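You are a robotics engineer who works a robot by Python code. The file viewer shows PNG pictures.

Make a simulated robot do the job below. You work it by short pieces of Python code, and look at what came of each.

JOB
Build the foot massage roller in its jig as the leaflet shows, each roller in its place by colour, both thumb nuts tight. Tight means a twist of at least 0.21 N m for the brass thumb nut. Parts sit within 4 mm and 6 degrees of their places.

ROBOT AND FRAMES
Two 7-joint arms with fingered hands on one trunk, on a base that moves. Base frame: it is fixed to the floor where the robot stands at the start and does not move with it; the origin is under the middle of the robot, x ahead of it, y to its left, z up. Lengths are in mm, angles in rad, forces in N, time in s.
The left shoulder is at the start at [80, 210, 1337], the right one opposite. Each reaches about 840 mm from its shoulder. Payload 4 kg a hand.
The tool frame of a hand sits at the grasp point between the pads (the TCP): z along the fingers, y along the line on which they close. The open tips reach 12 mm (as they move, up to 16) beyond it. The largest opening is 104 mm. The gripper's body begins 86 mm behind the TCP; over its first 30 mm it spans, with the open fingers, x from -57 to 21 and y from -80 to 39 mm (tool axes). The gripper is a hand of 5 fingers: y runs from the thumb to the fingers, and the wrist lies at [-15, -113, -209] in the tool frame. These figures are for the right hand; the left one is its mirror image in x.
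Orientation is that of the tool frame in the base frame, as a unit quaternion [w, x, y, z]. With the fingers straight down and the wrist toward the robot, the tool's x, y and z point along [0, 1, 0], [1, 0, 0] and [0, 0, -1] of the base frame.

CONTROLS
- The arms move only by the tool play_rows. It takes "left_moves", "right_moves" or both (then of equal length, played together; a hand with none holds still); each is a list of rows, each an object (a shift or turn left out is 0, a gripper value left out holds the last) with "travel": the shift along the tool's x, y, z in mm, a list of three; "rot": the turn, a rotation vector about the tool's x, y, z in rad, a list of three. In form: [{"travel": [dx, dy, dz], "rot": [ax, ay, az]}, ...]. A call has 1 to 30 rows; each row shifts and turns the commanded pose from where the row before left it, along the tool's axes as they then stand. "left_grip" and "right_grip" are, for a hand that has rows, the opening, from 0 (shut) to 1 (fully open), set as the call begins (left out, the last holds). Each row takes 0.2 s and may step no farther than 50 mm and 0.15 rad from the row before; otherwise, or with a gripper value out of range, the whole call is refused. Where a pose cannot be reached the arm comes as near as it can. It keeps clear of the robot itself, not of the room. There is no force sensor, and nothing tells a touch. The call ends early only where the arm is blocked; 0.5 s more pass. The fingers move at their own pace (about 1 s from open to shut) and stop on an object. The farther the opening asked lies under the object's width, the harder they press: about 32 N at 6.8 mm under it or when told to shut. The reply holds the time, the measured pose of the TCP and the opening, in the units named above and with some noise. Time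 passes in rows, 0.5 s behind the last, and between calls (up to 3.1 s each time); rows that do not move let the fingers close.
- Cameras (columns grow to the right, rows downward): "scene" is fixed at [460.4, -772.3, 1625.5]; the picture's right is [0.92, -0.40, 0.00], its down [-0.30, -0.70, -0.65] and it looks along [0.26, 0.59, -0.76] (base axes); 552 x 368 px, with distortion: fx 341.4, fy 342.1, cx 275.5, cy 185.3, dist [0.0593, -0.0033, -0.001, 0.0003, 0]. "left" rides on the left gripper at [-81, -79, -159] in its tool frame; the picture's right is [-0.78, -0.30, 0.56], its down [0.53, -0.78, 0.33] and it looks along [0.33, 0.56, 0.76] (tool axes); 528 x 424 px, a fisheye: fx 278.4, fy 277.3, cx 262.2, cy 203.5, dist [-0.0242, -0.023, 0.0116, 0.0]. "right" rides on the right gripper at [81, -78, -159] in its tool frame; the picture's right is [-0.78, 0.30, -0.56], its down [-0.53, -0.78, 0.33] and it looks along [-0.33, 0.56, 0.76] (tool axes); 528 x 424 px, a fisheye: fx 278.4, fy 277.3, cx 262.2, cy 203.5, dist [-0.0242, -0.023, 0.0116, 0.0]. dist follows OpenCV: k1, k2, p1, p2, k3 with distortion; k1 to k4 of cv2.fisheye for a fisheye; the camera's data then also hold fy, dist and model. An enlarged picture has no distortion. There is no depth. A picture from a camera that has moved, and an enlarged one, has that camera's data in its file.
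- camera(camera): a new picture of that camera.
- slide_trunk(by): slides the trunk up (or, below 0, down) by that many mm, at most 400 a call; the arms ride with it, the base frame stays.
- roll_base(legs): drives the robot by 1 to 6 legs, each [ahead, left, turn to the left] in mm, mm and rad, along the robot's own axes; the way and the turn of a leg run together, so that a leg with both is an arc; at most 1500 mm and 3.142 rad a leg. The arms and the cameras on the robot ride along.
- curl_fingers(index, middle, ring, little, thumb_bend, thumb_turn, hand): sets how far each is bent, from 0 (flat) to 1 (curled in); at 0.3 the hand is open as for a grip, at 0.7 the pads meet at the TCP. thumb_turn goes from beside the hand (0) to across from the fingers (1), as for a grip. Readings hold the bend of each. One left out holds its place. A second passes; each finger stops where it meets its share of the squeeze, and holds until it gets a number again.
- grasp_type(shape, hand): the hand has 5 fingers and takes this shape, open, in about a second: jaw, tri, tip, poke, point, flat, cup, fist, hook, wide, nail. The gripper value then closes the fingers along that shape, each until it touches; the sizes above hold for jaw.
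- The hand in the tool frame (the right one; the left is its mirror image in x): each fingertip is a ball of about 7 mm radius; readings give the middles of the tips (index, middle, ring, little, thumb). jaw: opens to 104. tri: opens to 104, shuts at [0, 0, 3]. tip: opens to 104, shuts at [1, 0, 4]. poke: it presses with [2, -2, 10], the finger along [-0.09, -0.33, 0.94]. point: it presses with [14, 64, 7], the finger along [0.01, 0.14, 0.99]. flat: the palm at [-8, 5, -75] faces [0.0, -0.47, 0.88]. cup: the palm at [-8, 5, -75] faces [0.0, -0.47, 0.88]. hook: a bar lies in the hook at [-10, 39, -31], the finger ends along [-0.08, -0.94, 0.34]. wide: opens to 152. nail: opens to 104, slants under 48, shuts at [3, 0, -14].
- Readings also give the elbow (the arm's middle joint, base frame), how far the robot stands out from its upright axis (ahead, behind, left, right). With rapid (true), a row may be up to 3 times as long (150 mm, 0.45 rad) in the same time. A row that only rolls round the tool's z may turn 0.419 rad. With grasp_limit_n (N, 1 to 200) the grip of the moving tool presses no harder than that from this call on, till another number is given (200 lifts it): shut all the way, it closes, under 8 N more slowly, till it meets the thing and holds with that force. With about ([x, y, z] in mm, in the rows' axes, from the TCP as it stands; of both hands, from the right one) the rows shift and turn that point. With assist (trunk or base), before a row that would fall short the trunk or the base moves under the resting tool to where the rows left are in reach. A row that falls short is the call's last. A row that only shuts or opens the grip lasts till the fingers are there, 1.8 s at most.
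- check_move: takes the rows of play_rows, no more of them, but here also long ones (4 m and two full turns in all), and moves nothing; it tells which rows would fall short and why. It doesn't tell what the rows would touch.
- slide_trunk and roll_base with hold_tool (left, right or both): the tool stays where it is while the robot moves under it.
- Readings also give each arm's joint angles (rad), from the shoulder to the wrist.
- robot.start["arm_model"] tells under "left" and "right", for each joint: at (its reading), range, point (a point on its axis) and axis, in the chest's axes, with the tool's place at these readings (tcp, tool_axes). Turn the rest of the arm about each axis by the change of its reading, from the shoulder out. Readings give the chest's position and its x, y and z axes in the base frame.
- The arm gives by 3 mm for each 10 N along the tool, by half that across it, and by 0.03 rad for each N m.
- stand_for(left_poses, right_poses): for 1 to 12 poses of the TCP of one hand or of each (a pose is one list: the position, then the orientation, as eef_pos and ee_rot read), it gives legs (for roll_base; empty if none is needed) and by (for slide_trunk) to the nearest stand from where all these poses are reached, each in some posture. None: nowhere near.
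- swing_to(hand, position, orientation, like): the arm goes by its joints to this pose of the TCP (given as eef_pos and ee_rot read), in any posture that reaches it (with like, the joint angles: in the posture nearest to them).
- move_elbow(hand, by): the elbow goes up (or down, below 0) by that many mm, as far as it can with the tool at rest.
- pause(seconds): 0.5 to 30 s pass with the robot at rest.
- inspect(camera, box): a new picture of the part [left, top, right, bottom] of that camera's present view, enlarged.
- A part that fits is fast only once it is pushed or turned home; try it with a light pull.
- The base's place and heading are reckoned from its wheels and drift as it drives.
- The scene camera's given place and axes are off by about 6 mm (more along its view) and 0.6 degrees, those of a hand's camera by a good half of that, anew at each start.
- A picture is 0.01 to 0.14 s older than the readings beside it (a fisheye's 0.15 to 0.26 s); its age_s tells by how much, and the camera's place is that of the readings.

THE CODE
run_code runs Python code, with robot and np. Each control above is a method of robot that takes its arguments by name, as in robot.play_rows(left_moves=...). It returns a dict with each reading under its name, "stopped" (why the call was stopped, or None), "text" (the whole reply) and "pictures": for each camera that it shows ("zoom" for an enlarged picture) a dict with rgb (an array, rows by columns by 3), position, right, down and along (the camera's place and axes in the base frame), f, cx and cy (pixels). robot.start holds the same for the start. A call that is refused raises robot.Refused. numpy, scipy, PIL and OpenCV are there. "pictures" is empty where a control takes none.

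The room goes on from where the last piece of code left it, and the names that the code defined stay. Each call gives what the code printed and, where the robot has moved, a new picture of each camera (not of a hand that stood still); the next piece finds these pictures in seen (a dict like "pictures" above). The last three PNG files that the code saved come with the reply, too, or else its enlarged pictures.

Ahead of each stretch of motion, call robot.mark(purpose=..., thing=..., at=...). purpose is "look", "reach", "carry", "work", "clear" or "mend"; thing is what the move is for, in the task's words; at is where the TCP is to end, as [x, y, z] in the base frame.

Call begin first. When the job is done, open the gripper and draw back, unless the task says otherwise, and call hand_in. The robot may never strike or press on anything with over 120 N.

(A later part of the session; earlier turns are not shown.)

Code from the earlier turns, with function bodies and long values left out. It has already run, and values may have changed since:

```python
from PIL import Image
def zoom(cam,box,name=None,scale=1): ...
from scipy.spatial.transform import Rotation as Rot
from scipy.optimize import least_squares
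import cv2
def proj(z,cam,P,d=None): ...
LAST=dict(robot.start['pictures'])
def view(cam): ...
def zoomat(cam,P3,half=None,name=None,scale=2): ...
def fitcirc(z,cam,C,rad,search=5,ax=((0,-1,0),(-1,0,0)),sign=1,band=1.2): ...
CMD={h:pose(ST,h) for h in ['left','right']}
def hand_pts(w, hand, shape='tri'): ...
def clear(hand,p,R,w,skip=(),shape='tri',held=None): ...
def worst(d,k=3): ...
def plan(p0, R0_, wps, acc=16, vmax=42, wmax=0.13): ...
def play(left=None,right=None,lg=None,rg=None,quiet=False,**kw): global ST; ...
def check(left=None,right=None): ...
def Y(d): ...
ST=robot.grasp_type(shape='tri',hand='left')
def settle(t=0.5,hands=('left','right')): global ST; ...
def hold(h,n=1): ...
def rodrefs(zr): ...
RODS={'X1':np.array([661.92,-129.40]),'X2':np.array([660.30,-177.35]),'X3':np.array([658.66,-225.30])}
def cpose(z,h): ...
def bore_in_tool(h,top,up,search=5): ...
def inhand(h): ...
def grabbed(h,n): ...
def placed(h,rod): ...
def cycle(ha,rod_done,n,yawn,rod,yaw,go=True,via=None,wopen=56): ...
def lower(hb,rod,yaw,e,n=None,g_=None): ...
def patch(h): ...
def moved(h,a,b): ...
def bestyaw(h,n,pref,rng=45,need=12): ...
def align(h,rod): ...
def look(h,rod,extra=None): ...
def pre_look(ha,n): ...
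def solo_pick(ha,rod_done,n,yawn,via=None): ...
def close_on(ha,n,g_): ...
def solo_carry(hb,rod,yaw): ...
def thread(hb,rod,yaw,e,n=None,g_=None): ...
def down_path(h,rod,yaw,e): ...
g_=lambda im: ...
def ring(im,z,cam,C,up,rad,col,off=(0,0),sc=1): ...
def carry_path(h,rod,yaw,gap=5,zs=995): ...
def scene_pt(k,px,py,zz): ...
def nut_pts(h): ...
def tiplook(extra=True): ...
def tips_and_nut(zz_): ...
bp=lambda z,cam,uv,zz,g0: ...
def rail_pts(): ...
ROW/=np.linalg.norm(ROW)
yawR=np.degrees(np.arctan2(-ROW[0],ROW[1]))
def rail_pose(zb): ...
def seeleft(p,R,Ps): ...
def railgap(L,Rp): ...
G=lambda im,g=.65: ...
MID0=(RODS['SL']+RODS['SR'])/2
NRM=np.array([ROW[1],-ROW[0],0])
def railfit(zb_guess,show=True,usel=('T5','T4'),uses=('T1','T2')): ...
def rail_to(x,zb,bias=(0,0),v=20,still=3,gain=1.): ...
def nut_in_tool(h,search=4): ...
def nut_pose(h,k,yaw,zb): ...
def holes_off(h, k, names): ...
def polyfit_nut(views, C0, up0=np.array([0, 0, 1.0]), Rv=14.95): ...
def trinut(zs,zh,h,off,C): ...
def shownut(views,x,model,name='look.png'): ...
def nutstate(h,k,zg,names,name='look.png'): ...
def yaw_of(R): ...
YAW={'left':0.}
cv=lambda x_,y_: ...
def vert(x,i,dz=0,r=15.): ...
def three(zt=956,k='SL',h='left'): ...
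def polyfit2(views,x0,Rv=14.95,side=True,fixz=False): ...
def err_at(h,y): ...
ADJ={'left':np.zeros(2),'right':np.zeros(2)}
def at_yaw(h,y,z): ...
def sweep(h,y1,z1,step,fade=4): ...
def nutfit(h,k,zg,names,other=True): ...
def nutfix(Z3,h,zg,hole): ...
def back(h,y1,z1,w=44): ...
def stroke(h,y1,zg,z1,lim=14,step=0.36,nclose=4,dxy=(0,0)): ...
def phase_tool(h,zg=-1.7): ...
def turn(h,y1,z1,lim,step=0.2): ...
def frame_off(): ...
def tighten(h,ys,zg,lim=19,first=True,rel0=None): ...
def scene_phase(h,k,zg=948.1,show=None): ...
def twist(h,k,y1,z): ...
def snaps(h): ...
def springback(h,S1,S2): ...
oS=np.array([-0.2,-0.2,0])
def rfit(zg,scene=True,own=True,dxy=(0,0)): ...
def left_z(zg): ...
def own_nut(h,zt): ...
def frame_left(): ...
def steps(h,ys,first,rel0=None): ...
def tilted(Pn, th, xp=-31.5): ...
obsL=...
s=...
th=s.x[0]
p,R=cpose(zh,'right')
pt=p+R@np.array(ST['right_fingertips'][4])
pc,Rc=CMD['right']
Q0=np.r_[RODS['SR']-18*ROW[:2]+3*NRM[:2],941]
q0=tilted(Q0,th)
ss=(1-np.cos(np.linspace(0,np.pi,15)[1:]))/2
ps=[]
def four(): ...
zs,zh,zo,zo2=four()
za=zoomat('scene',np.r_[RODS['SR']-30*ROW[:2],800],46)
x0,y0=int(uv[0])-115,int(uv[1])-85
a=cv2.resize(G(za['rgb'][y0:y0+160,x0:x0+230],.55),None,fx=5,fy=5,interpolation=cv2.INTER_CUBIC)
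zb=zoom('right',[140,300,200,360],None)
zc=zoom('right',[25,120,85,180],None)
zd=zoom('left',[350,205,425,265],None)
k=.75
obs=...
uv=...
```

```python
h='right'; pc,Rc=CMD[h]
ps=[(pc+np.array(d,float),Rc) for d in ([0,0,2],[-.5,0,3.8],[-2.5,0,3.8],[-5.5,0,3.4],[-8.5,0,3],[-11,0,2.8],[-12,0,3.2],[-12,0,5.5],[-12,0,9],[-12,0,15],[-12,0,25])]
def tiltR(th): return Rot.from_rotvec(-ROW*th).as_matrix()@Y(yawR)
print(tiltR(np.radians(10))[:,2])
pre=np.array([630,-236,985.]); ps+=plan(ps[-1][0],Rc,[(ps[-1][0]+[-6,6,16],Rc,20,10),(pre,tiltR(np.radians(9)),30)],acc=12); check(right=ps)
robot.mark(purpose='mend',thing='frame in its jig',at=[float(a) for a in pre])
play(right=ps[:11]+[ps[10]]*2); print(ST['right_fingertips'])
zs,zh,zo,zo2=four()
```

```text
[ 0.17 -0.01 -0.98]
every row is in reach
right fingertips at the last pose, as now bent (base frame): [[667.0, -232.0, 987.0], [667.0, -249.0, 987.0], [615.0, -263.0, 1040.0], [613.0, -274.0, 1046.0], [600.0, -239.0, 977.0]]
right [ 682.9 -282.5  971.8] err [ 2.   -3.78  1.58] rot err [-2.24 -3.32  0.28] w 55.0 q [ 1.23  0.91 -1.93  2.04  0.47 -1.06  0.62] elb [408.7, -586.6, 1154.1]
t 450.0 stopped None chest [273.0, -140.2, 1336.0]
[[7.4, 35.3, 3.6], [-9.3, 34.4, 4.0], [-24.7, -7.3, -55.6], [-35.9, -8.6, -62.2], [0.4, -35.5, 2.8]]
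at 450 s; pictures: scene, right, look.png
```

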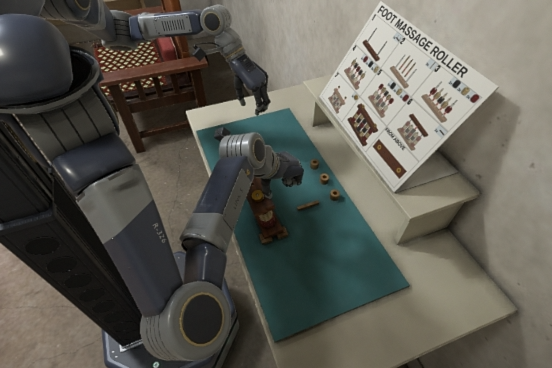

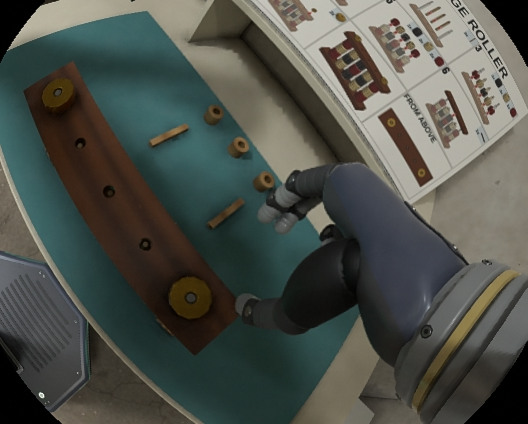

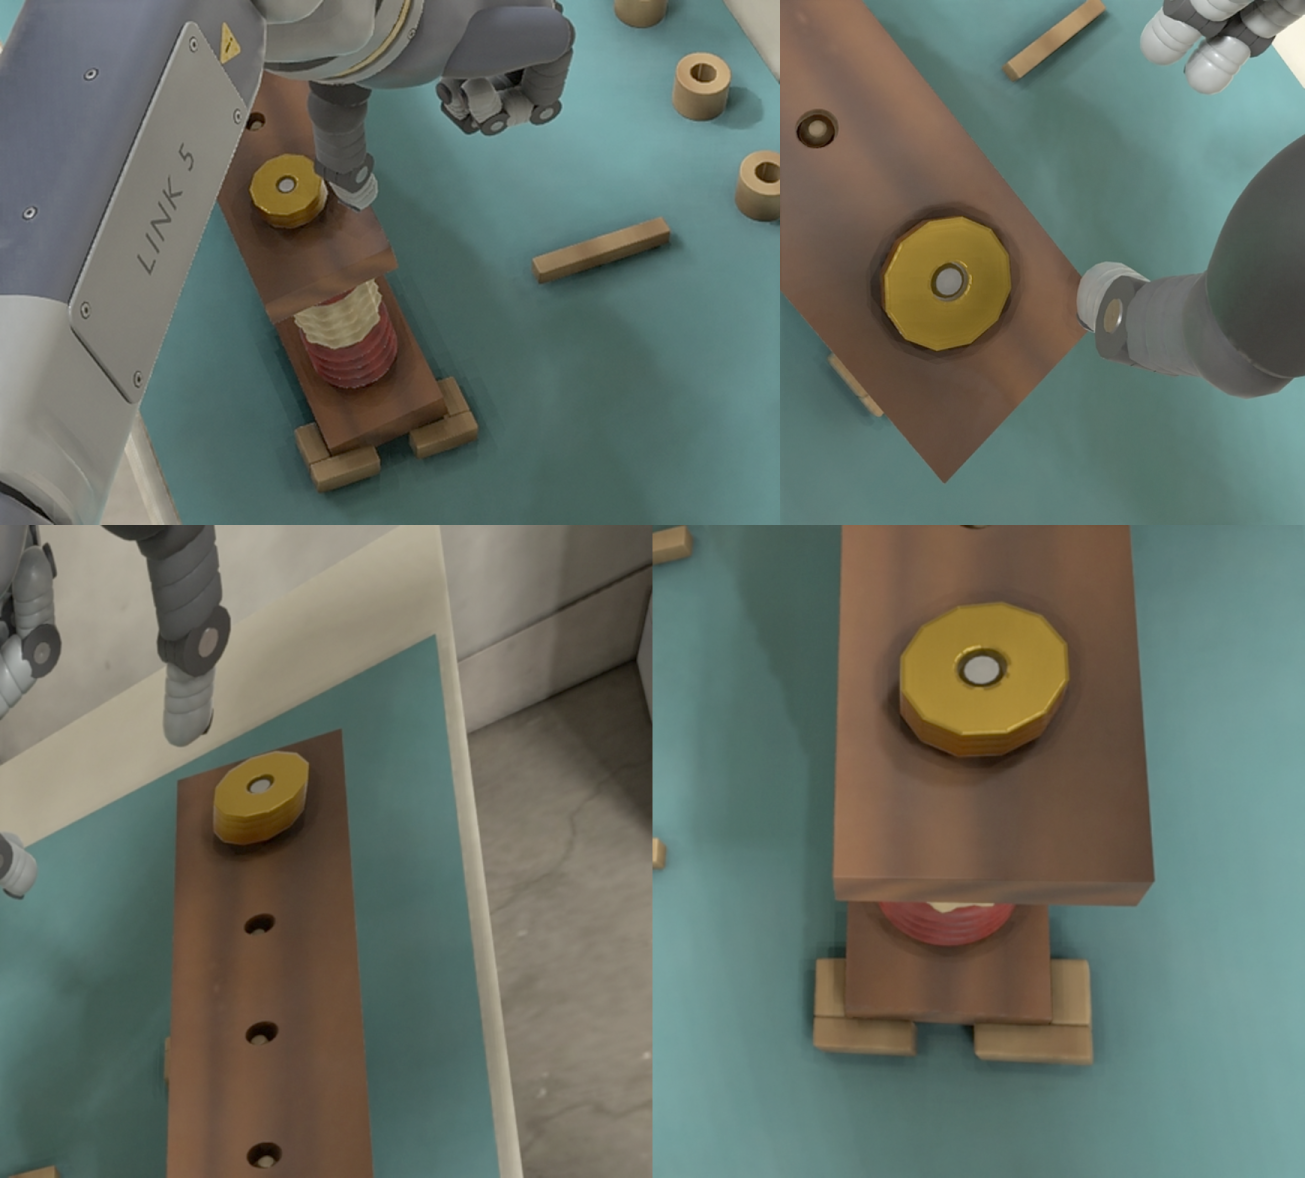

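```python
ZM=790.8
def framept(loc,v):
    # loc: (across, along, height) in the frame; v: tilt, across shift, yaw, along shift
    a,b,z=loc; a=a+27.5; z=z-ZM
    return np.r_[MID0,ZM]+NRM*(-27.5+v[1]+v[2]*b/96+a*np.cos(v[0])-z*np.sin(v[0]))+ROW*(b+v[3])+[0,0,a*np.sin(v[0])+z*np.cos(v[0])]
k=.75; SP=lambda x_,y_:np.array([(x_+.5)/k/1040*552-.5,(y_+.5)/k/700*372-.5]); LP=lambda x_,y_,o=0:np.array([((x_+.5)/k-o)/870*528-.5,((y_+.5)/k-700)/870*528-.5])
obsS=[(SP(286,185),(0,-96,947.5)),(SP(254,121),(0,-48,933.5)),(SP(271,304),(-27.7,-134.5,933.5)),(SP(392,251),(27.7,-134.5,933.5)),(SP(327,437),(-27.5,-134.5,806.9)),(SP(440,397),(27.5,-134.5,806.9))]
obsL=[(zo,LP(261,786),(0,-96,947.5)),(zo,LP(260,923),(0,-48,933.5)),(zo,LP(261,1032),(0,0,933.5)),(zo,LP(264,1155),(0,48,933.5)),(zo2,LP(982,669,870),(0,96,947.5)),(zo2,LP(834,879,870),(27.7,134.5,933.5)),(zo2,LP(1154,880,870),(-27.7,134.5,933.5)),(zo2,LP(846,1014,870),(27.5,134.5,806.9)),(zo2,LP(1051,1020,870),(-27.5,134.5,806.9))]
f=lambda v:np.concatenate([proj(zs,'scene',framept(l,v)+oS)-uv for uv,l in obsS]+[(proj(z,'left',framept(l,v)+np.r_[v[4:6],v[6]])-uv)/2 for z,uv,l in obsL]+[(v[4:7]-[-3,3,0])/1.5])
s=least_squares(f,[.18,1,0,0,-3,3,0],loss='soft_l1'); FV=s.x; print('tilt',np.degrees(FV[0]),FV[1:],s.fun.round(1))
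print('offset of near edge: left end %.1f right end %.1f'%(FV[1]+FV[2]*1.3,FV[1]-FV[2]*1.3),'grip point',framept((0,-52,926),FV))
```

```text
tilt 11.29874676951786 [ 1.67 -0.53  0.74 -1.8   4.01  0.71] [ 0.2  0.2  0.4  0.  -5.4 -0.5 -1.  -3.   1.3  7.5  1.  -0.2  0.  -0.3 -0.1  0.1  0.1  0.1 -0.3 -0.   1.3  0.9 -1.1 -1.1 -1.   0.9  1.6 -3.3  1.4
 -0.2  0.8  0.7  0.5]
offset of near edge: left end 1.0 right end 2.4 grip point [ 633.48 -227.72  928.77]
at 450 s; pictures: none, as the robot has not moved
```

```python
h='right'; pc,Rc=CMD[h]; GL=(1.5,-50,929.8); ERR=np.array([0.8,-2.0,0.4])
def grip_pose(v,lift=0): return framept(GL,v)+[0,0,lift]-ERR,tiltR(v[0])
tg,Rg=grip_pose(FV); print(tg)
ps=plan(pc,Rc,[(pc+[-12,14,18],Rc,24,12),(tg-Rg[:,2]*48,Rg,30,14),(tg,Rg,14)],acc=12); check(right=ps)
# clearance to the leaning frame, in its own axes
def frame_clear(p,R,w,v):
    pts,rs=hand_pts(w,'right'); W=p+pts@R.T; o=framept((0,0,ZM),v); ex=framept((1,0,ZM),v)-o; ez=framept((0,0,ZM+1),v)-o; L=np.c_[(W-o)@ex,(W-o)@ROW,(W-o)@ez+ZM]
    def box(c,hf): e=np.abs(L-c)-hf; return (np.linalg.norm(np.maximum(e,0),axis=1)+np.minimum(e.max(1),0)-rs).min()
    return box([0,0,925.5],[27.7,134.5,8]),box([0,-96,941],[15,15,7.5])
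print([np.round(frame_clear(p_+ERR,R_,80 if i>2 else 56,FV)).tolist() for i,(p_,R_) in enumerate(ps)])
robot.mark(purpose='mend',thing='frame in its jig',at=[float(a) for a in tg])
play(right=ps+[ps[-1]]*2,rg=80)
def rail_in_tool():
    view('right'); out={}
    for n,x_ in [('T2',2),('T3',50),('T4',98)]:
        p,R=cpose(LAST['right'],'right'); z=zoomat('right',p+R@[x_,-1.5,-3.7],32); p,R=cpose(z,'right')
        Pw,rr,inl,sc,vis=fitcirc(z,'right',p+R@[x_,-1.5,-3.7],4.8,6,ax=(R[:,0],-R[:,1])); out[n]=(Pw-p)@R; print('  ',n,out[n],'%.2f %.2f'%(rr,inl))
    return out
RI=rail_in_tool(); zs,zh,zo,zo2=four()
```

```text
[ 633.47 -223.75  932.39]
every row is in reach
right fingertips at the last pose, as now bent (base frame): [[671.0, -220.0, 936.0], [670.0, -237.0, 936.0], [617.0, -251.0, 987.0], [614.0, -262.0, 992.0], [601.0, -225.0, 923.0]]
[[24.0, 11.0], [37.0, 22.0], [38.0, 23.0], [39.0, 24.0], [37.0, 24.0], [36.0, 31.0], [34.0, 37.0], [25.0, 34.0], [15.0, 21.0], [10.0, 8.0], [10.0, 2.0]]
right [ 634.6 -226.6  932.5] err [ 1.13 -2.85  0.11] rot err [-2.45 -1.11  1.05] w 76.4 q [ 1.25  0.57 -2.41  2.03 -0.45 -1.36  1.36] elb [393.0, -522.8, 1092.9]
t 453.0 stopped None chest [272.6, -139.9, 1336.0]
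   T2 [ 4.13 -2.64 -3.7 ] 4.76 0.78
   T3 [51.81 -2.87 -3.7 ] 4.83 0.88
   T4 [99.66 -3.08 -3.7 ] 4.83 0.89
at 453 s; pictures: scene, right, look.png
```

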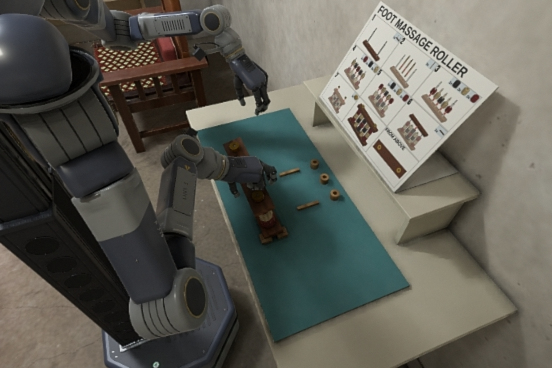

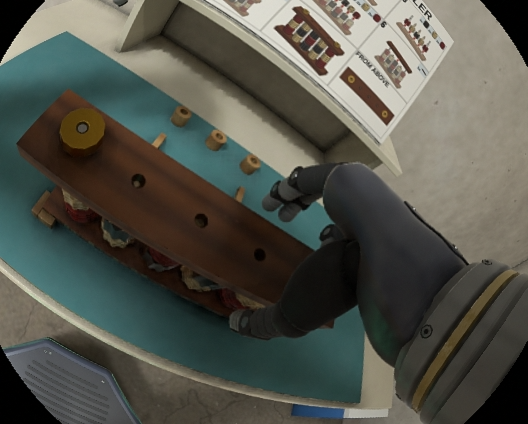

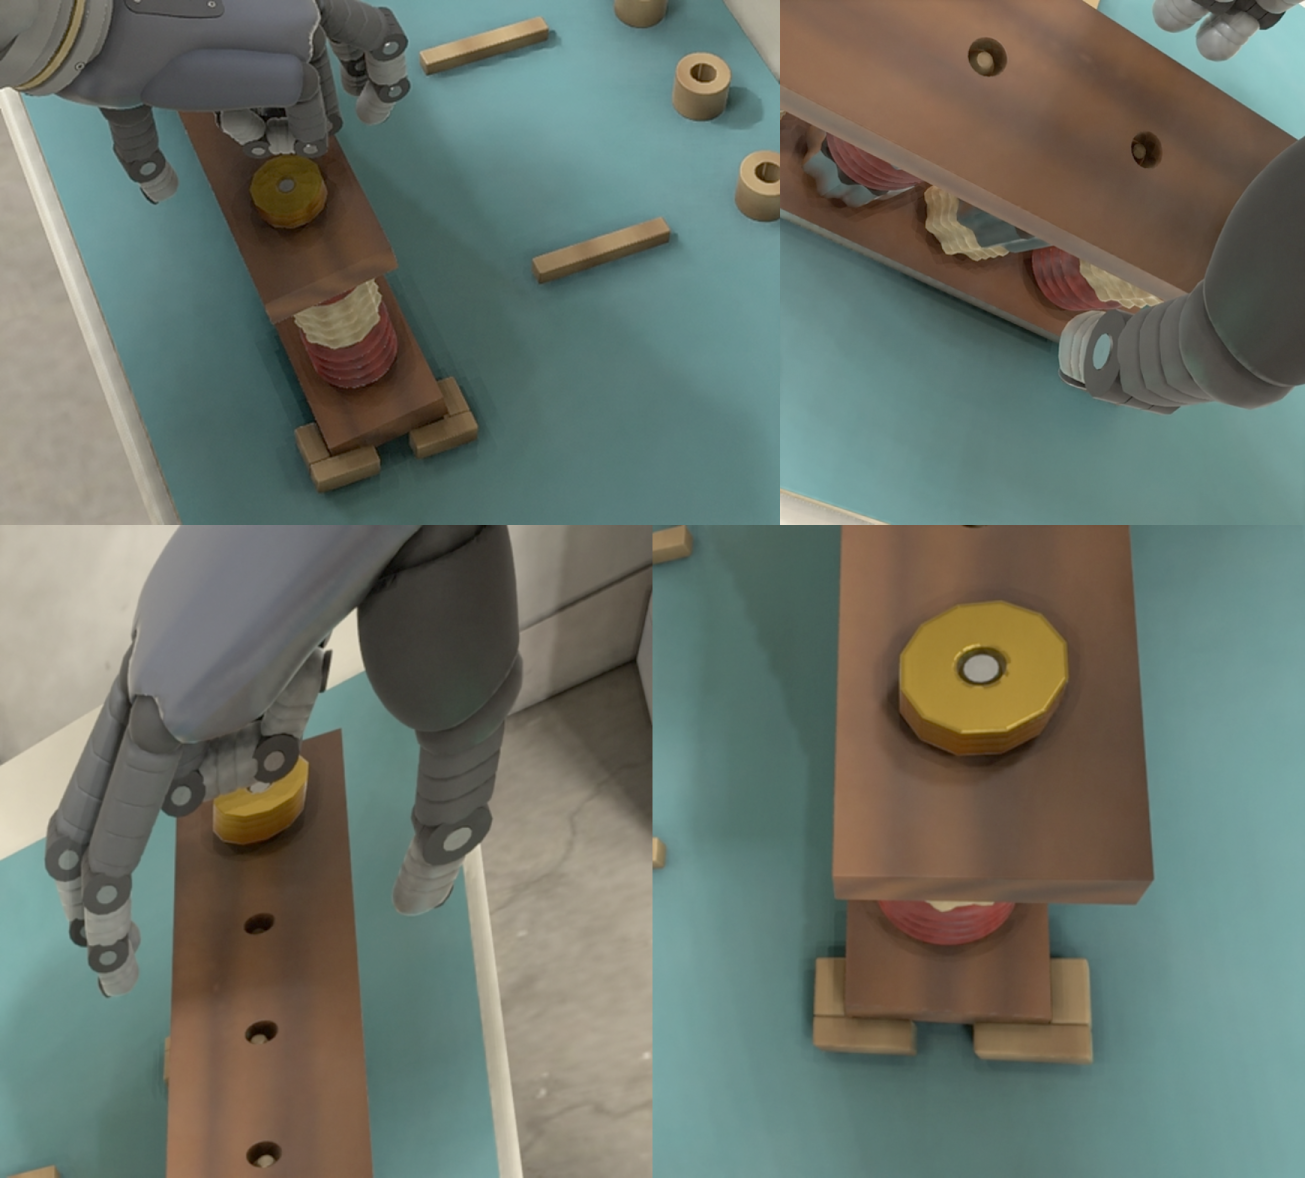

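```python
h='right'
play(right=hold(h,6),rg=0,grasp_limit_n=25); print(ST['right_fingertips'])
A0=np.r_[MID0,ZM]+NRM*(-27.5+1.0)+ROW*(134.5+FV[3])      # left near corner: stays on the mat
def frameR(th,a,hn): return Rot.from_rotvec([0,0,(a-1.0)/256.5]).as_matrix()@Rot.from_rotvec(-NRM*hn/256.5).as_matrix()@Rot.from_rotvec(-ROW*np.radians(th)).as_matrix()
S0=(np.degrees(FV[0]),2.4,0.); G0=CMD[h]; RF0=frameR(*S0)
def hand_for(s,dz=0): M=frameR(*s)@RF0.T; return A0+M@(G0[0]+ERR-A0)-ERR+[0,0,dz],M@G0[1]
for s_ in [S0,(5,2.4,8),(5,-1.5,8),(5,-.5,2),(0,0,0)]: print(s_,hand_for(s_)[0],'right near edge',A0+frameR(*s_)@(-256.5*ROW),'far',A0+frameR(*s_)@(-256.5*ROW+55*NRM))
def lead(sa,sb,n,dza=0,dzb=0):
    return [hand_for(tuple(np.array(sa)+(np.array(sb)-np.array(sa))*u),dza+(dzb-dza)*u) for u in (1-np.cos(np.linspace(0,np.pi,n+1)[1:]))/2]
if 45<ST['right_grip_width']<57:
    S1_=(5,2.0,7.5); ps=lead(S0,(10.5,2.2,2),3,0,2)+lead((10.5,2.2,2),S1_,8,2,2)
    robot.mark(purpose='mend',thing='frame in its jig',at=[float(a) for a in ps[-1][0]])
    play(right=ps+[ps[-1]]*2); print(ST['right_fingertips'])
def corners():
    view('scene');view('left');view('right'); za=zoomat('scene',np.r_[RODS['SR']-30*ROW[:2],800],46); uv=proj(za,'scene',np.r_[RODS['SR']-38*ROW[:2],800]); x0,y0=int(uv[0])-115,int(uv[1])-85
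    a=cv2.resize(G(za['rgb'][y0:y0+160,x0:x0+230],.55),None,fx=4,fy=4,interpolation=cv2.INTER_CUBIC); zd=zoom('left',[350,205,425,265],None)
    Image.fromarray(np.hstack([a,cv2.resize(G(zd['rgb'],.55),(880,880))[120:760]])).save('look.png'); return za,zd
za,zd=corners(); RI=rail_in_tool(); print(frame_left())
```

```text
right [ 634.2 -226.5  932.4] err [ 0.73 -2.75  0.01] rot err [-2.17 -1.11 -1.76] w 45.6 q [ 1.25  0.57 -2.41  2.03 -0.45 -1.36  1.36] elb [391.5, -522.2, 1091.9]
t 455.2 stopped None chest [272.0, -140.4, 1336.3]
[[9.2, 31.3, 4.7], [-9.5, 32.0, 4.5], [-25.0, -5.9, -63.1], [-36.2, -8.0, -68.7], [-0.1, -33.0, 3.1]]
(np.float64(11.29874676951786), 2.4, 0.0) [ 633.47 -223.75  932.39] right near edge [ 631.08 -297.68  790.8 ] far [ 684.99 -299.22  801.58]
(5, 2.4, 8) [ 649.16 -219.71  937.09] right near edge [ 631.08 -297.55  798.8 ] far [ 685.85 -298.97  803.59]
(5, -1.5, 8) [ 646.42 -219.86  937.09] right near edge [ 627.18 -297.41  798.8 ] far [ 681.93 -299.66  803.59]
(5, -0.5, 2) [ 646.98 -223.21  932.84] right near edge [ 628.18 -297.57  792.8 ] far [ 682.93 -299.72  797.59]
(0, 0, 0) [ 659.52 -224.76  929.41] right near edge [ 628.68 -297.6   790.8 ] far [ 683.64 -299.68  790.8 ]
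right [ 651.  -223.8  940. ] err [ 2.13 -3.79  1.26] rot err [-2.53 -0.78 -1.27] w 39.3 q [ 1.18  0.46 -2.16  2.01 -0.29 -1.43  1.11] elb [388.9, -491.8, 1073.3]
t 457.9 stopped None chest [273.9, -141.0, 1336.9]
[[9.6, 28.3, 4.3], [-9.2, 28.9, 4.2], [-25.3, -4.3, -65.4], [-36.8, -4.7, -70.8], [-0.1, -28.9, 3.1]]
   T2 [ 4.89 -3.82 -3.7 ] 4.65 0.82
   T3 [51.87 -3.93 -3.7 ] 4.70 0.90
   T4 [98.97 -4.1  -3.7 ] 4.70 0.94
[array([-9.72, -0.69,  0.  ]), array([-10.49,   4.75,   0.  ])]
at 458 s; pictures: scene, right, look.png
```

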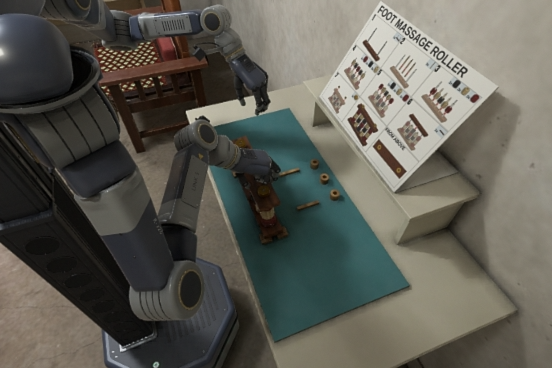

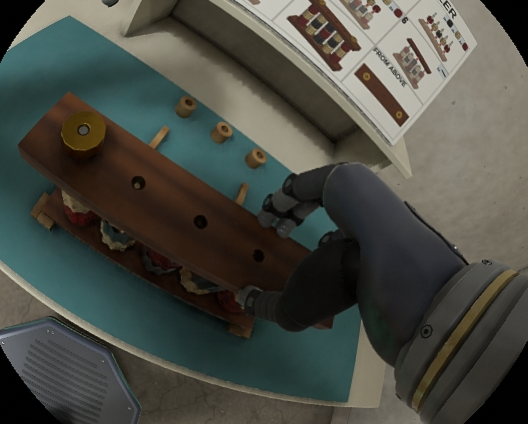

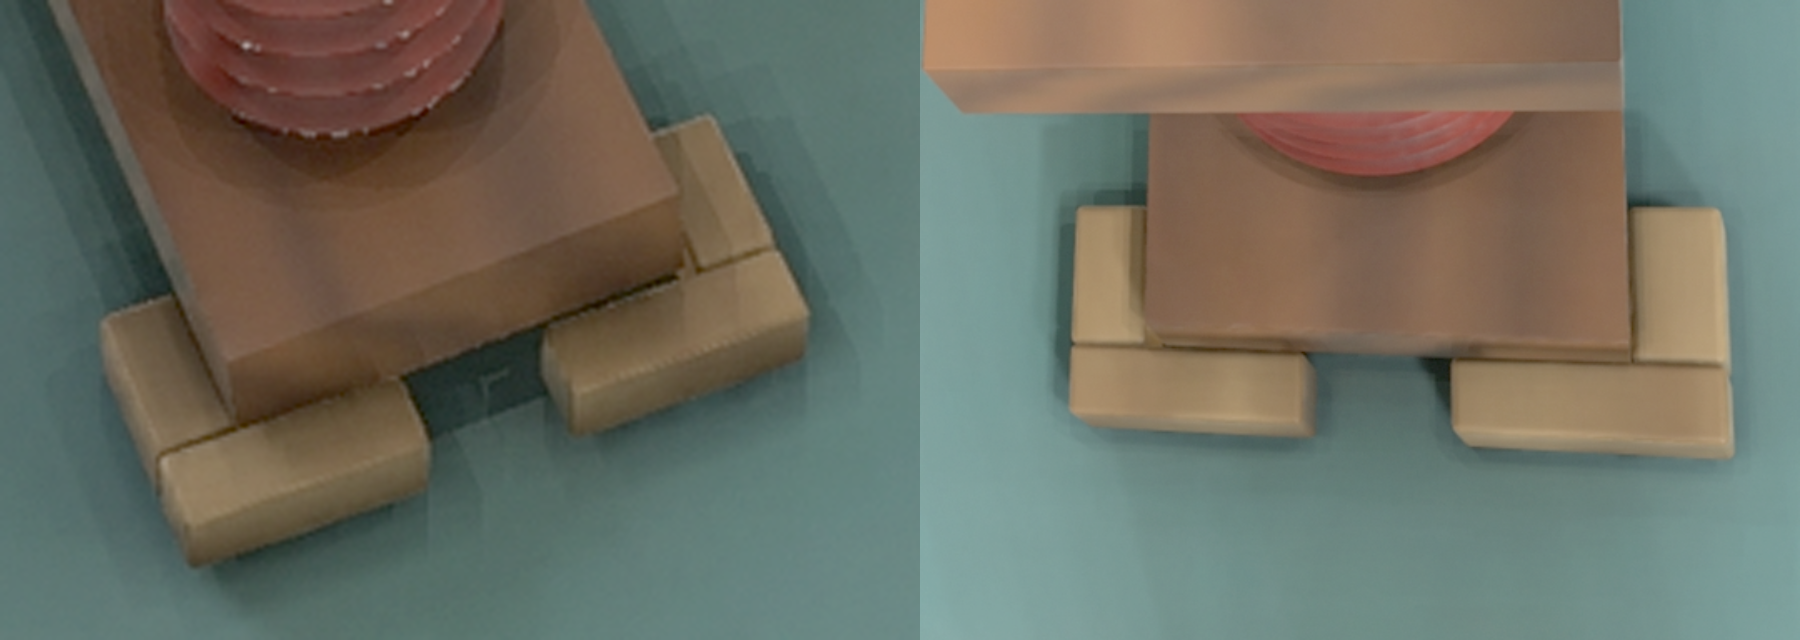

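```python
h='right'; print(CMD[h][0],hand_for(S1_,2)[0],ST['t'])
S3_=(3.8,0.8,2.0); S4_=(0,-0.8,0)
ps=lead(S1_,S3_,4,2,2)+lead(S3_,S4_,6,2,1)
robot.mark(purpose='mend',thing='frame in its jig',at=[float(a) for a in ps[-1][0]])
play(right=ps+[ps[-1]]*2); print(ST['right_fingertips'])
za,zd=corners(); RI=rail_in_tool(); print(frame_left())
```

```text
[ 648.87 -220.01  938.74] [ 648.87 -220.01  938.74] 457.9
right [ 660.3 -228.4  931.4] err [ 1.36 -3.58  0.99] rot err [ 2.25 -9.97  3.93] w 39.3 q [ 1.16  0.45 -2.03  1.98 -0.16 -1.4   1.02] elb [385.3, -484.9, 1070.1]
t 460.4 stopped None chest [273.4, -140.8, 1337.0]
[[8.5, 28.1, 4.6], [-9.2, 28.9, 4.2], [-25.3, -4.3, -65.4], [-36.8, -4.7, -70.8], [0.2, -30.3, 3.2]]
   T2 [ 4.27 -4.36 -3.7 ] 4.68 0.86
   T3 [51.34 -4.71 -3.7 ] 4.73 0.90
   T4 [98.44 -5.15 -3.7 ] 4.72 0.90
[array([-1.76,  3.08,  0.  ]), array([-2.03,  2.98,  0.  ])]
at 460 s; pictures: scene, right, look.png
```

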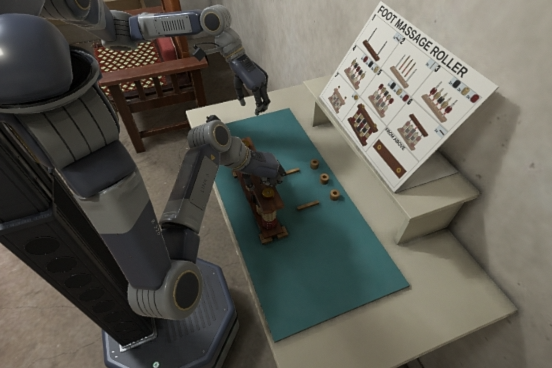

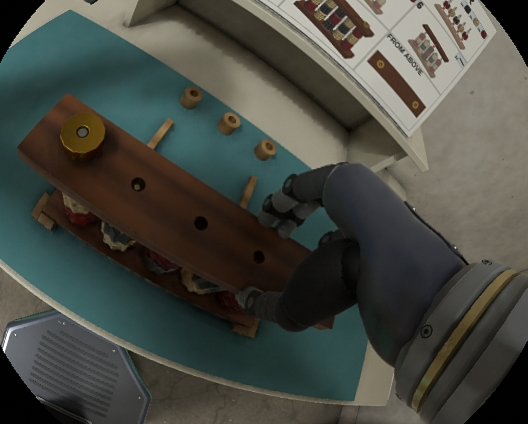

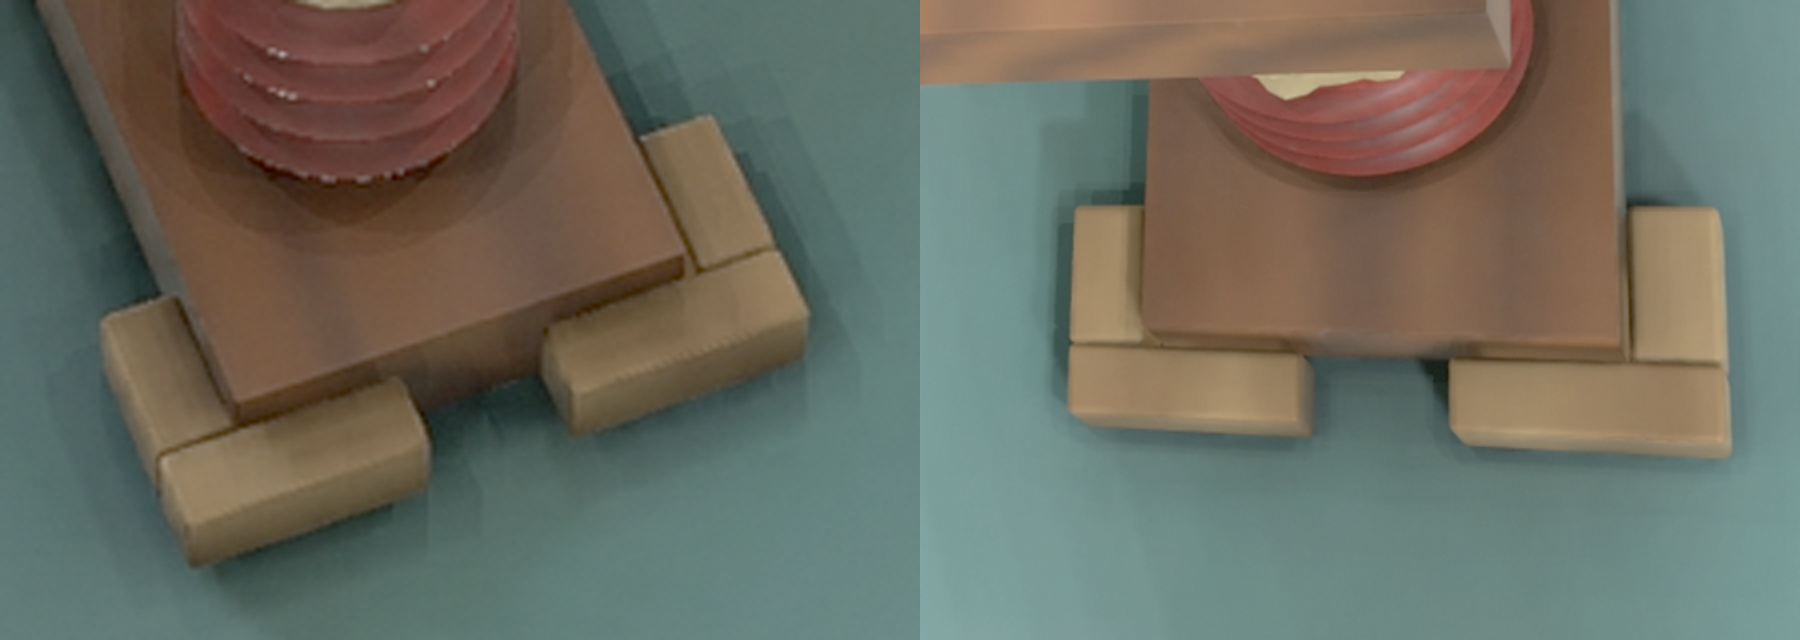

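```python
h='right'; pc,Rc=CMD[h]
robot.mark(purpose='clear',thing='top rail',at=[float(a) for a in pc])
play(right=hold(h,4),rg=72,grasp_limit_n=19); print(ST['right_fingertips']); print(frame_left())
view('scene'); zs=zoomat('scene',np.r_[RODS['SR'],945],46)
V=[(zs,'scene',oS)]; x,model=polyfit2(V,[np.r_[RODS['SR']+[dx,0],948,0,0] for dx in (-1,0,1)]); shownut(V,x,model); print(x[:3]-np.r_[RODS['SR'],0],np.degrees(x[3:5]),'phase',np.degrees(x[5])%30)
```

```text
right [ 658.5 -228.6  930.9] err [-0.44 -3.78  0.49] rot err [-4.59  0.09  3.92] w 72.1 q [ 1.16  0.44 -2.02  1.97 -0.15 -1.4   1.01] elb [387.0, -484.4, 1070.5]
t 462.2 stopped None chest [272.5, -140.4, 1337.3]
[[9.3, 43.3, 4.2], [-9.1, 42.8, 3.9], [-25.1, -7.0, -56.0], [-37.1, -9.4, -61.7], [0.3, -43.6, 3.3]]
[array([-1.89,  2.92,  0.  ]), array([-2.19,  2.84,  0.  ])]
[ -0.03   0.46 947.21] [-0.26 -0.97] phase 10.232047814854488
at 462 s; pictures: scene, right, look.png
```

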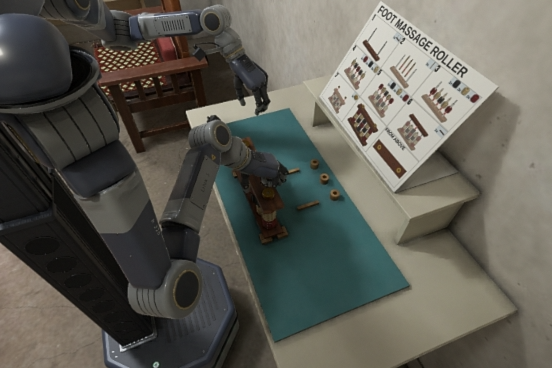

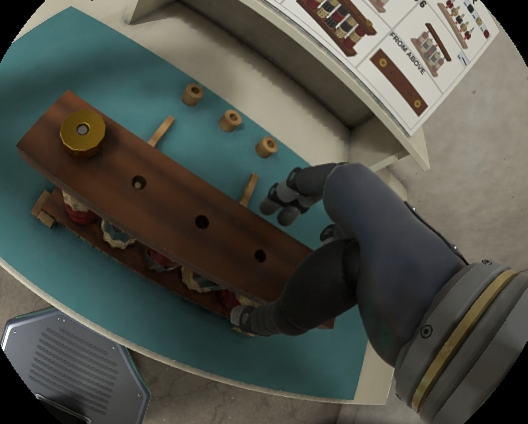

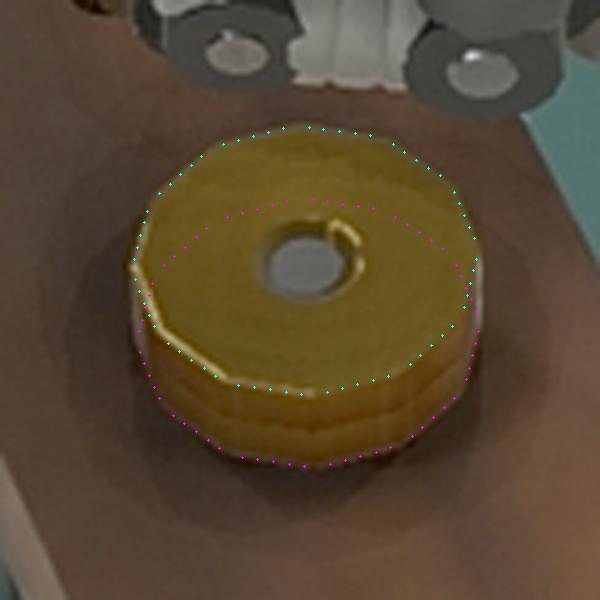

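```python
h='right'; pc,Rc=CMD[h]; ADJ[h]=np.array([-0.8,0.0]); t,Rn=at_yaw(h,25,945.8)
ps=plan(pc,Rc,[(pc+[0,0,25],Rc,20,10),(t+[0,0,10],Rn,22,6),(t,Rn,8)],acc=12)
print([worst(clear(h,p_,R_,72,skip=['SRt','SR','SRr']),1) for p_,R_ in ps])
robot.mark(purpose='reach',thing='brass thumb nut',at=[float(a) for a in t])
play(right=ps+[ps[-1]]*2); YAW[h]=25
x=rfit(948.0); nt=own_nut(h,948.1); print(frame_left())
```

```text
[[('toprail', 7.7)], [('toprail', 14.3)], [('toprail', 16.0)], [('toprail', 16.0)], [('toprail', 15.6)], [('toprail', 15.1)], [('toprail', 14.6)], [('toprail', 14.0)], [('toprail', 13.2)], [('toprail', 9.1)], [('toprail', 5.0)]]
right [ 661.4 -276.1  947.3] err [ 2.62 -4.31  1.5 ] rot err [ 0.61 -2.76  2.85] w 72.1 q [ 1.34  0.83 -2.05  2.04  0.39 -0.99  0.53] elb [381.6, -576.3, 1140.4]
t 464.9 stopped None chest [272.6, -140.9, 1337.3]
   left off [-1.91  3.15  0.  ] 4.75 0.89
nut top 948.30 off [ 0.16 -0.26] tilt [0.33 0.41] phase 9.8
   in tool [ 3.77 -2.5  -1.33] true-cmd [ 2.27 -4.07  1.19]
   own: nut in tool [ 3.38 -2.07 -0.95] (free fit z -3.6) phase 8.6
[array([-1.84,  2.98,  0.  ]), array([-2.13,  2.91,  0.  ])]
at 465 s; pictures: scene, right, look.png, own.png
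```

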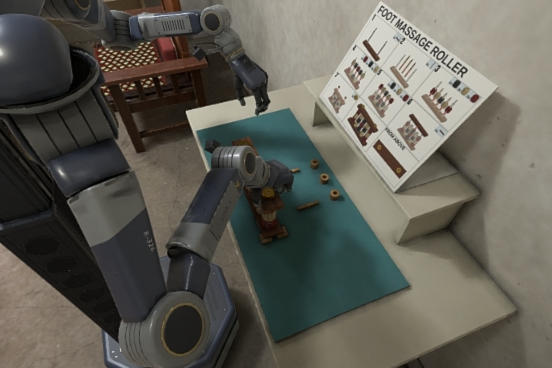

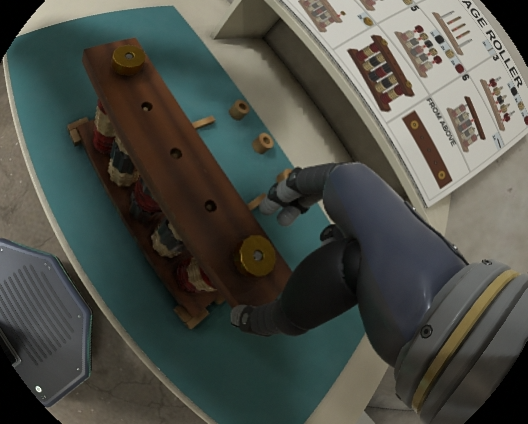

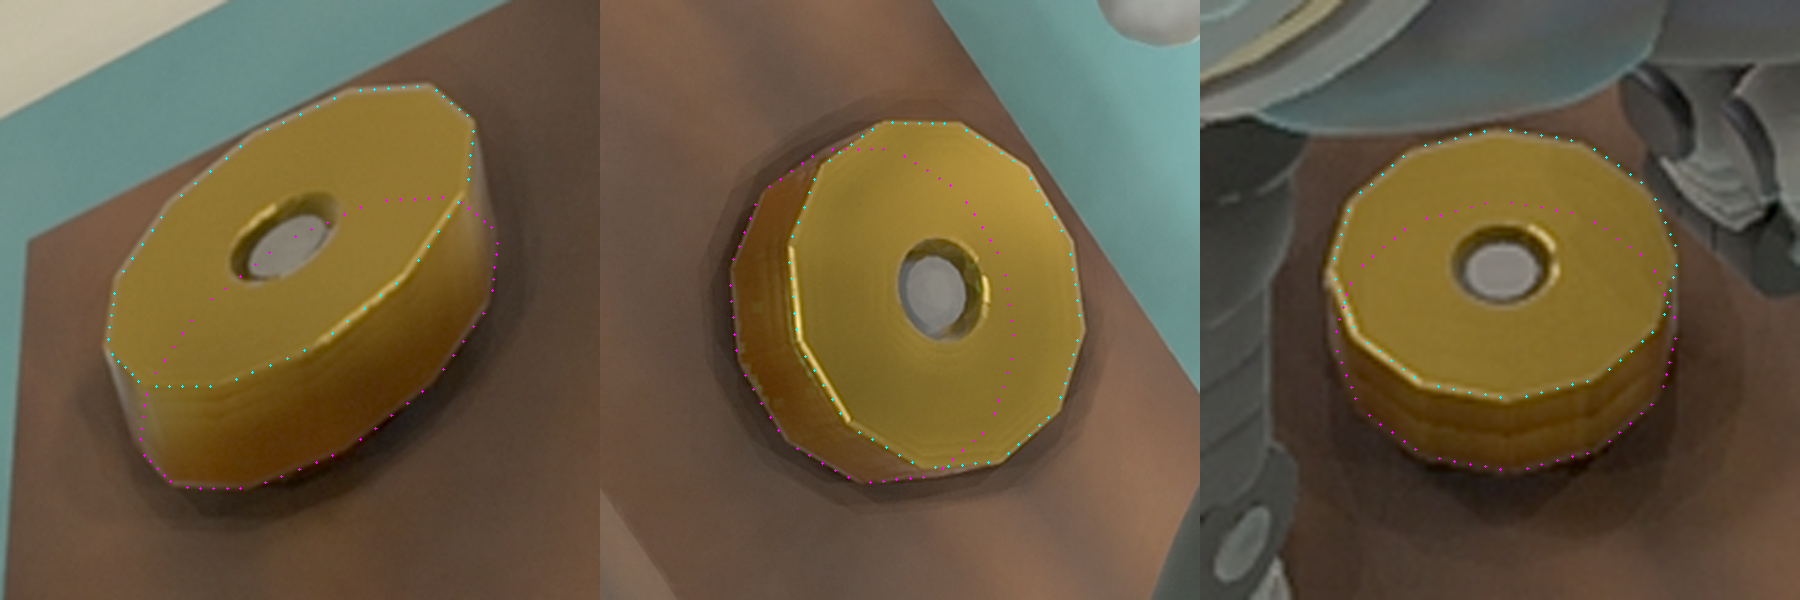

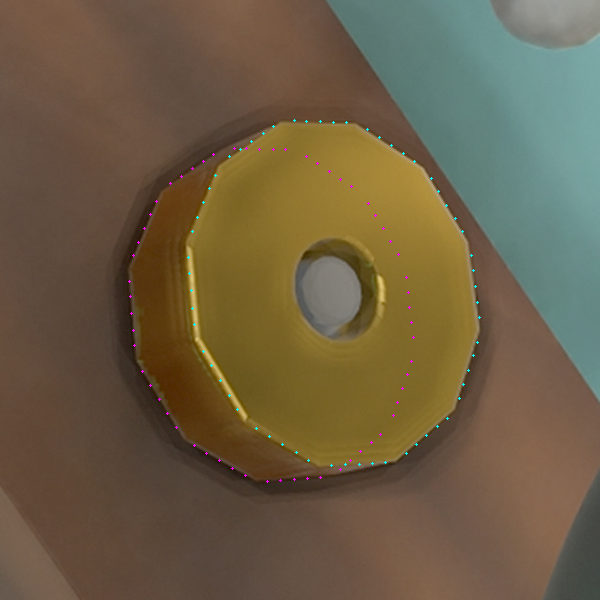

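```python
h='right'; pc,Rc=CMD[h]; d=Rc@[5.1,-0.8,1.3]
robot.mark(purpose='reach',thing='brass thumb nut',at=[float(a) for a in pc+d])
play(right=[(pc+d*s,Rc) for s in (.4,.8,1,1,1)],rg=40); ADJ[h]=ADJ[h]+d[:2]
x=rfit(948.0); nt=own_nut(h,948.1)
```

```text
right [ 658.3 -271.7  945.1] err [ 2.4  -4.19  0.6 ] rot err [-2.15 -3.37  2.85] w 37.1 q [ 1.34  0.81 -2.07  2.04  0.37 -1.    0.55] elb [381.5, -575.0, 1139.2]
t 466.4 stopped None chest [272.5, -141.6, 1337.5]
   left off [-0.53  2.92  0.  ] 4.77 0.90
nut top 948.15 off [ 0.65 -0.48] tilt [ 0.01 -0.02] phase 8.3
   in tool [-3.12  1.38 -2.53] true-cmd [-0.8  -3.99  1.1 ]
   own: nut in tool [-3.28  1.32 -2.75] (free fit z -3.4) phase 7.0
at 466 s; pictures: scene, right, look.png, own.png
```

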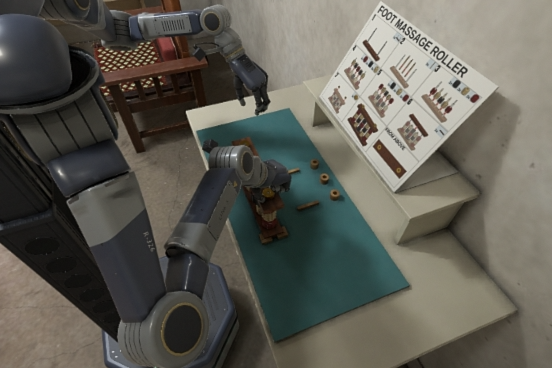

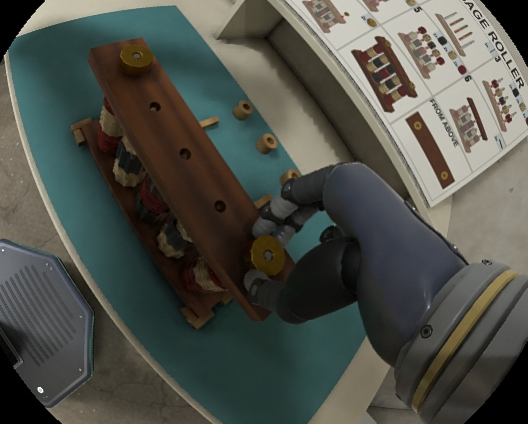

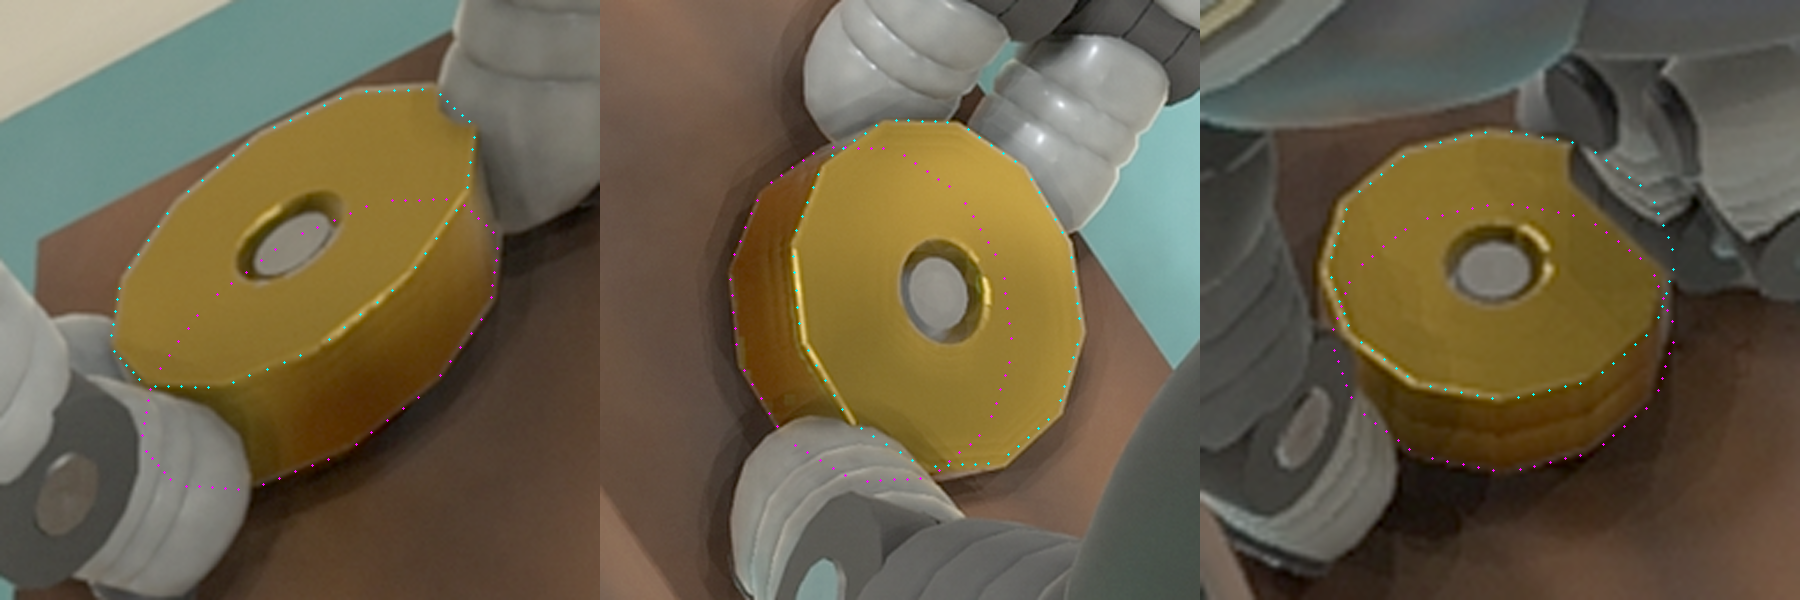

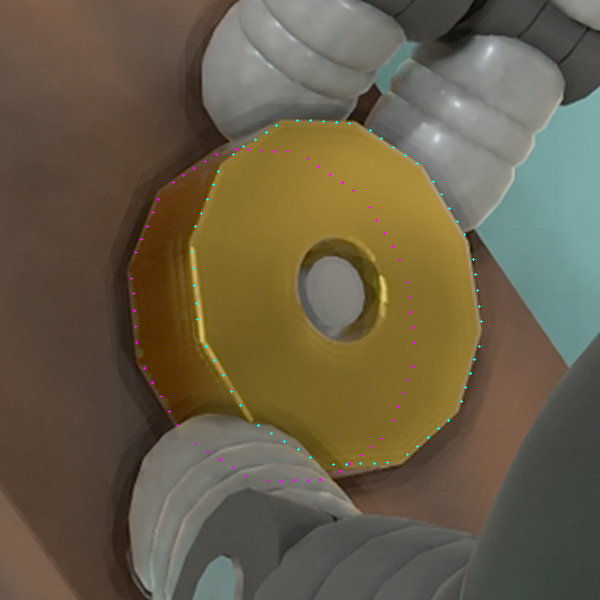

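```python
print(ST['right_fingertips'],ST['right_bend'],ST['right_grip_width']); print(frame_left())
za,zd=corners()
```

```text
[[9.3, 26.0, 4.0], [-8.3, 26.1, 4.5], [-25.1, -7.0, -56.0], [-35.5, -8.7, -62.3], [0.0, -25.4, 3.0]] [0.55, 0.55, 0.95, 0.96, 0.56, 1.0] 37.1
[array([-0.47,  2.72,  0.  ]), array([-0.83,  2.73,  0.  ])]
at 466 s; pictures: look.png
```

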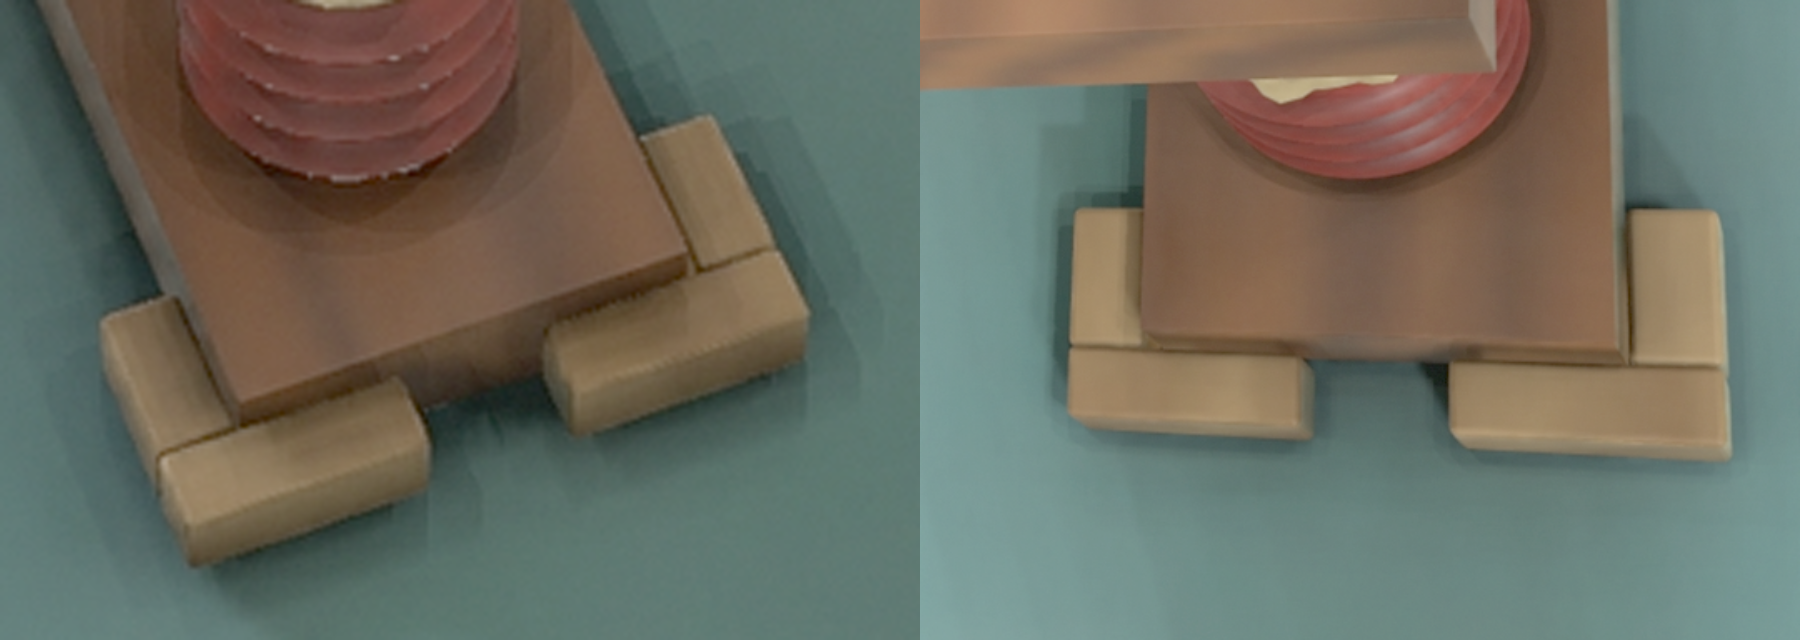

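```python
settle(0.5,('right',)); print(ST['right_fingertips'])
x=rfit(948.0); nt=own_nut('right',948.1); print(frame_left())
```

```text
right [ 658.5 -271.5  945.1] err [ 2.6  -3.99  0.6 ] rot err [-2.15 -3.37  2.85] w 39.4 q [ 1.34  0.81 -2.07  2.05  0.37 -1.    0.55] elb [381.5, -575.0, 1139.2]
t 466.9 stopped None chest [272.7, -141.4, 1337.5]
[[8.8, 27.3, 4.0], [-8.7, 27.7, 4.3], [-25.1, -7.0, -56.0], [-35.5, -8.7, -62.3], [0.3, -29.2, 2.7]]
   left off [-1.87  3.15  0.  ] 4.75 0.89
nut top 948.27 off [ 0.23 -0.28] tilt [0.47 0.37] phase 9.2
   in tool [-2.3  -1.54 -2.67] true-cmd [ 1.77 -3.29  1.1 ]
   own: nut in tool [-2.48 -1.31 -2.75] (free fit z -5.0) phase 9.6
[array([-1.77,  2.96,  0.  ]), array([-2.17,  2.83,  0.  ])]
at 467 s; pictures: scene, look.png, own.png
```

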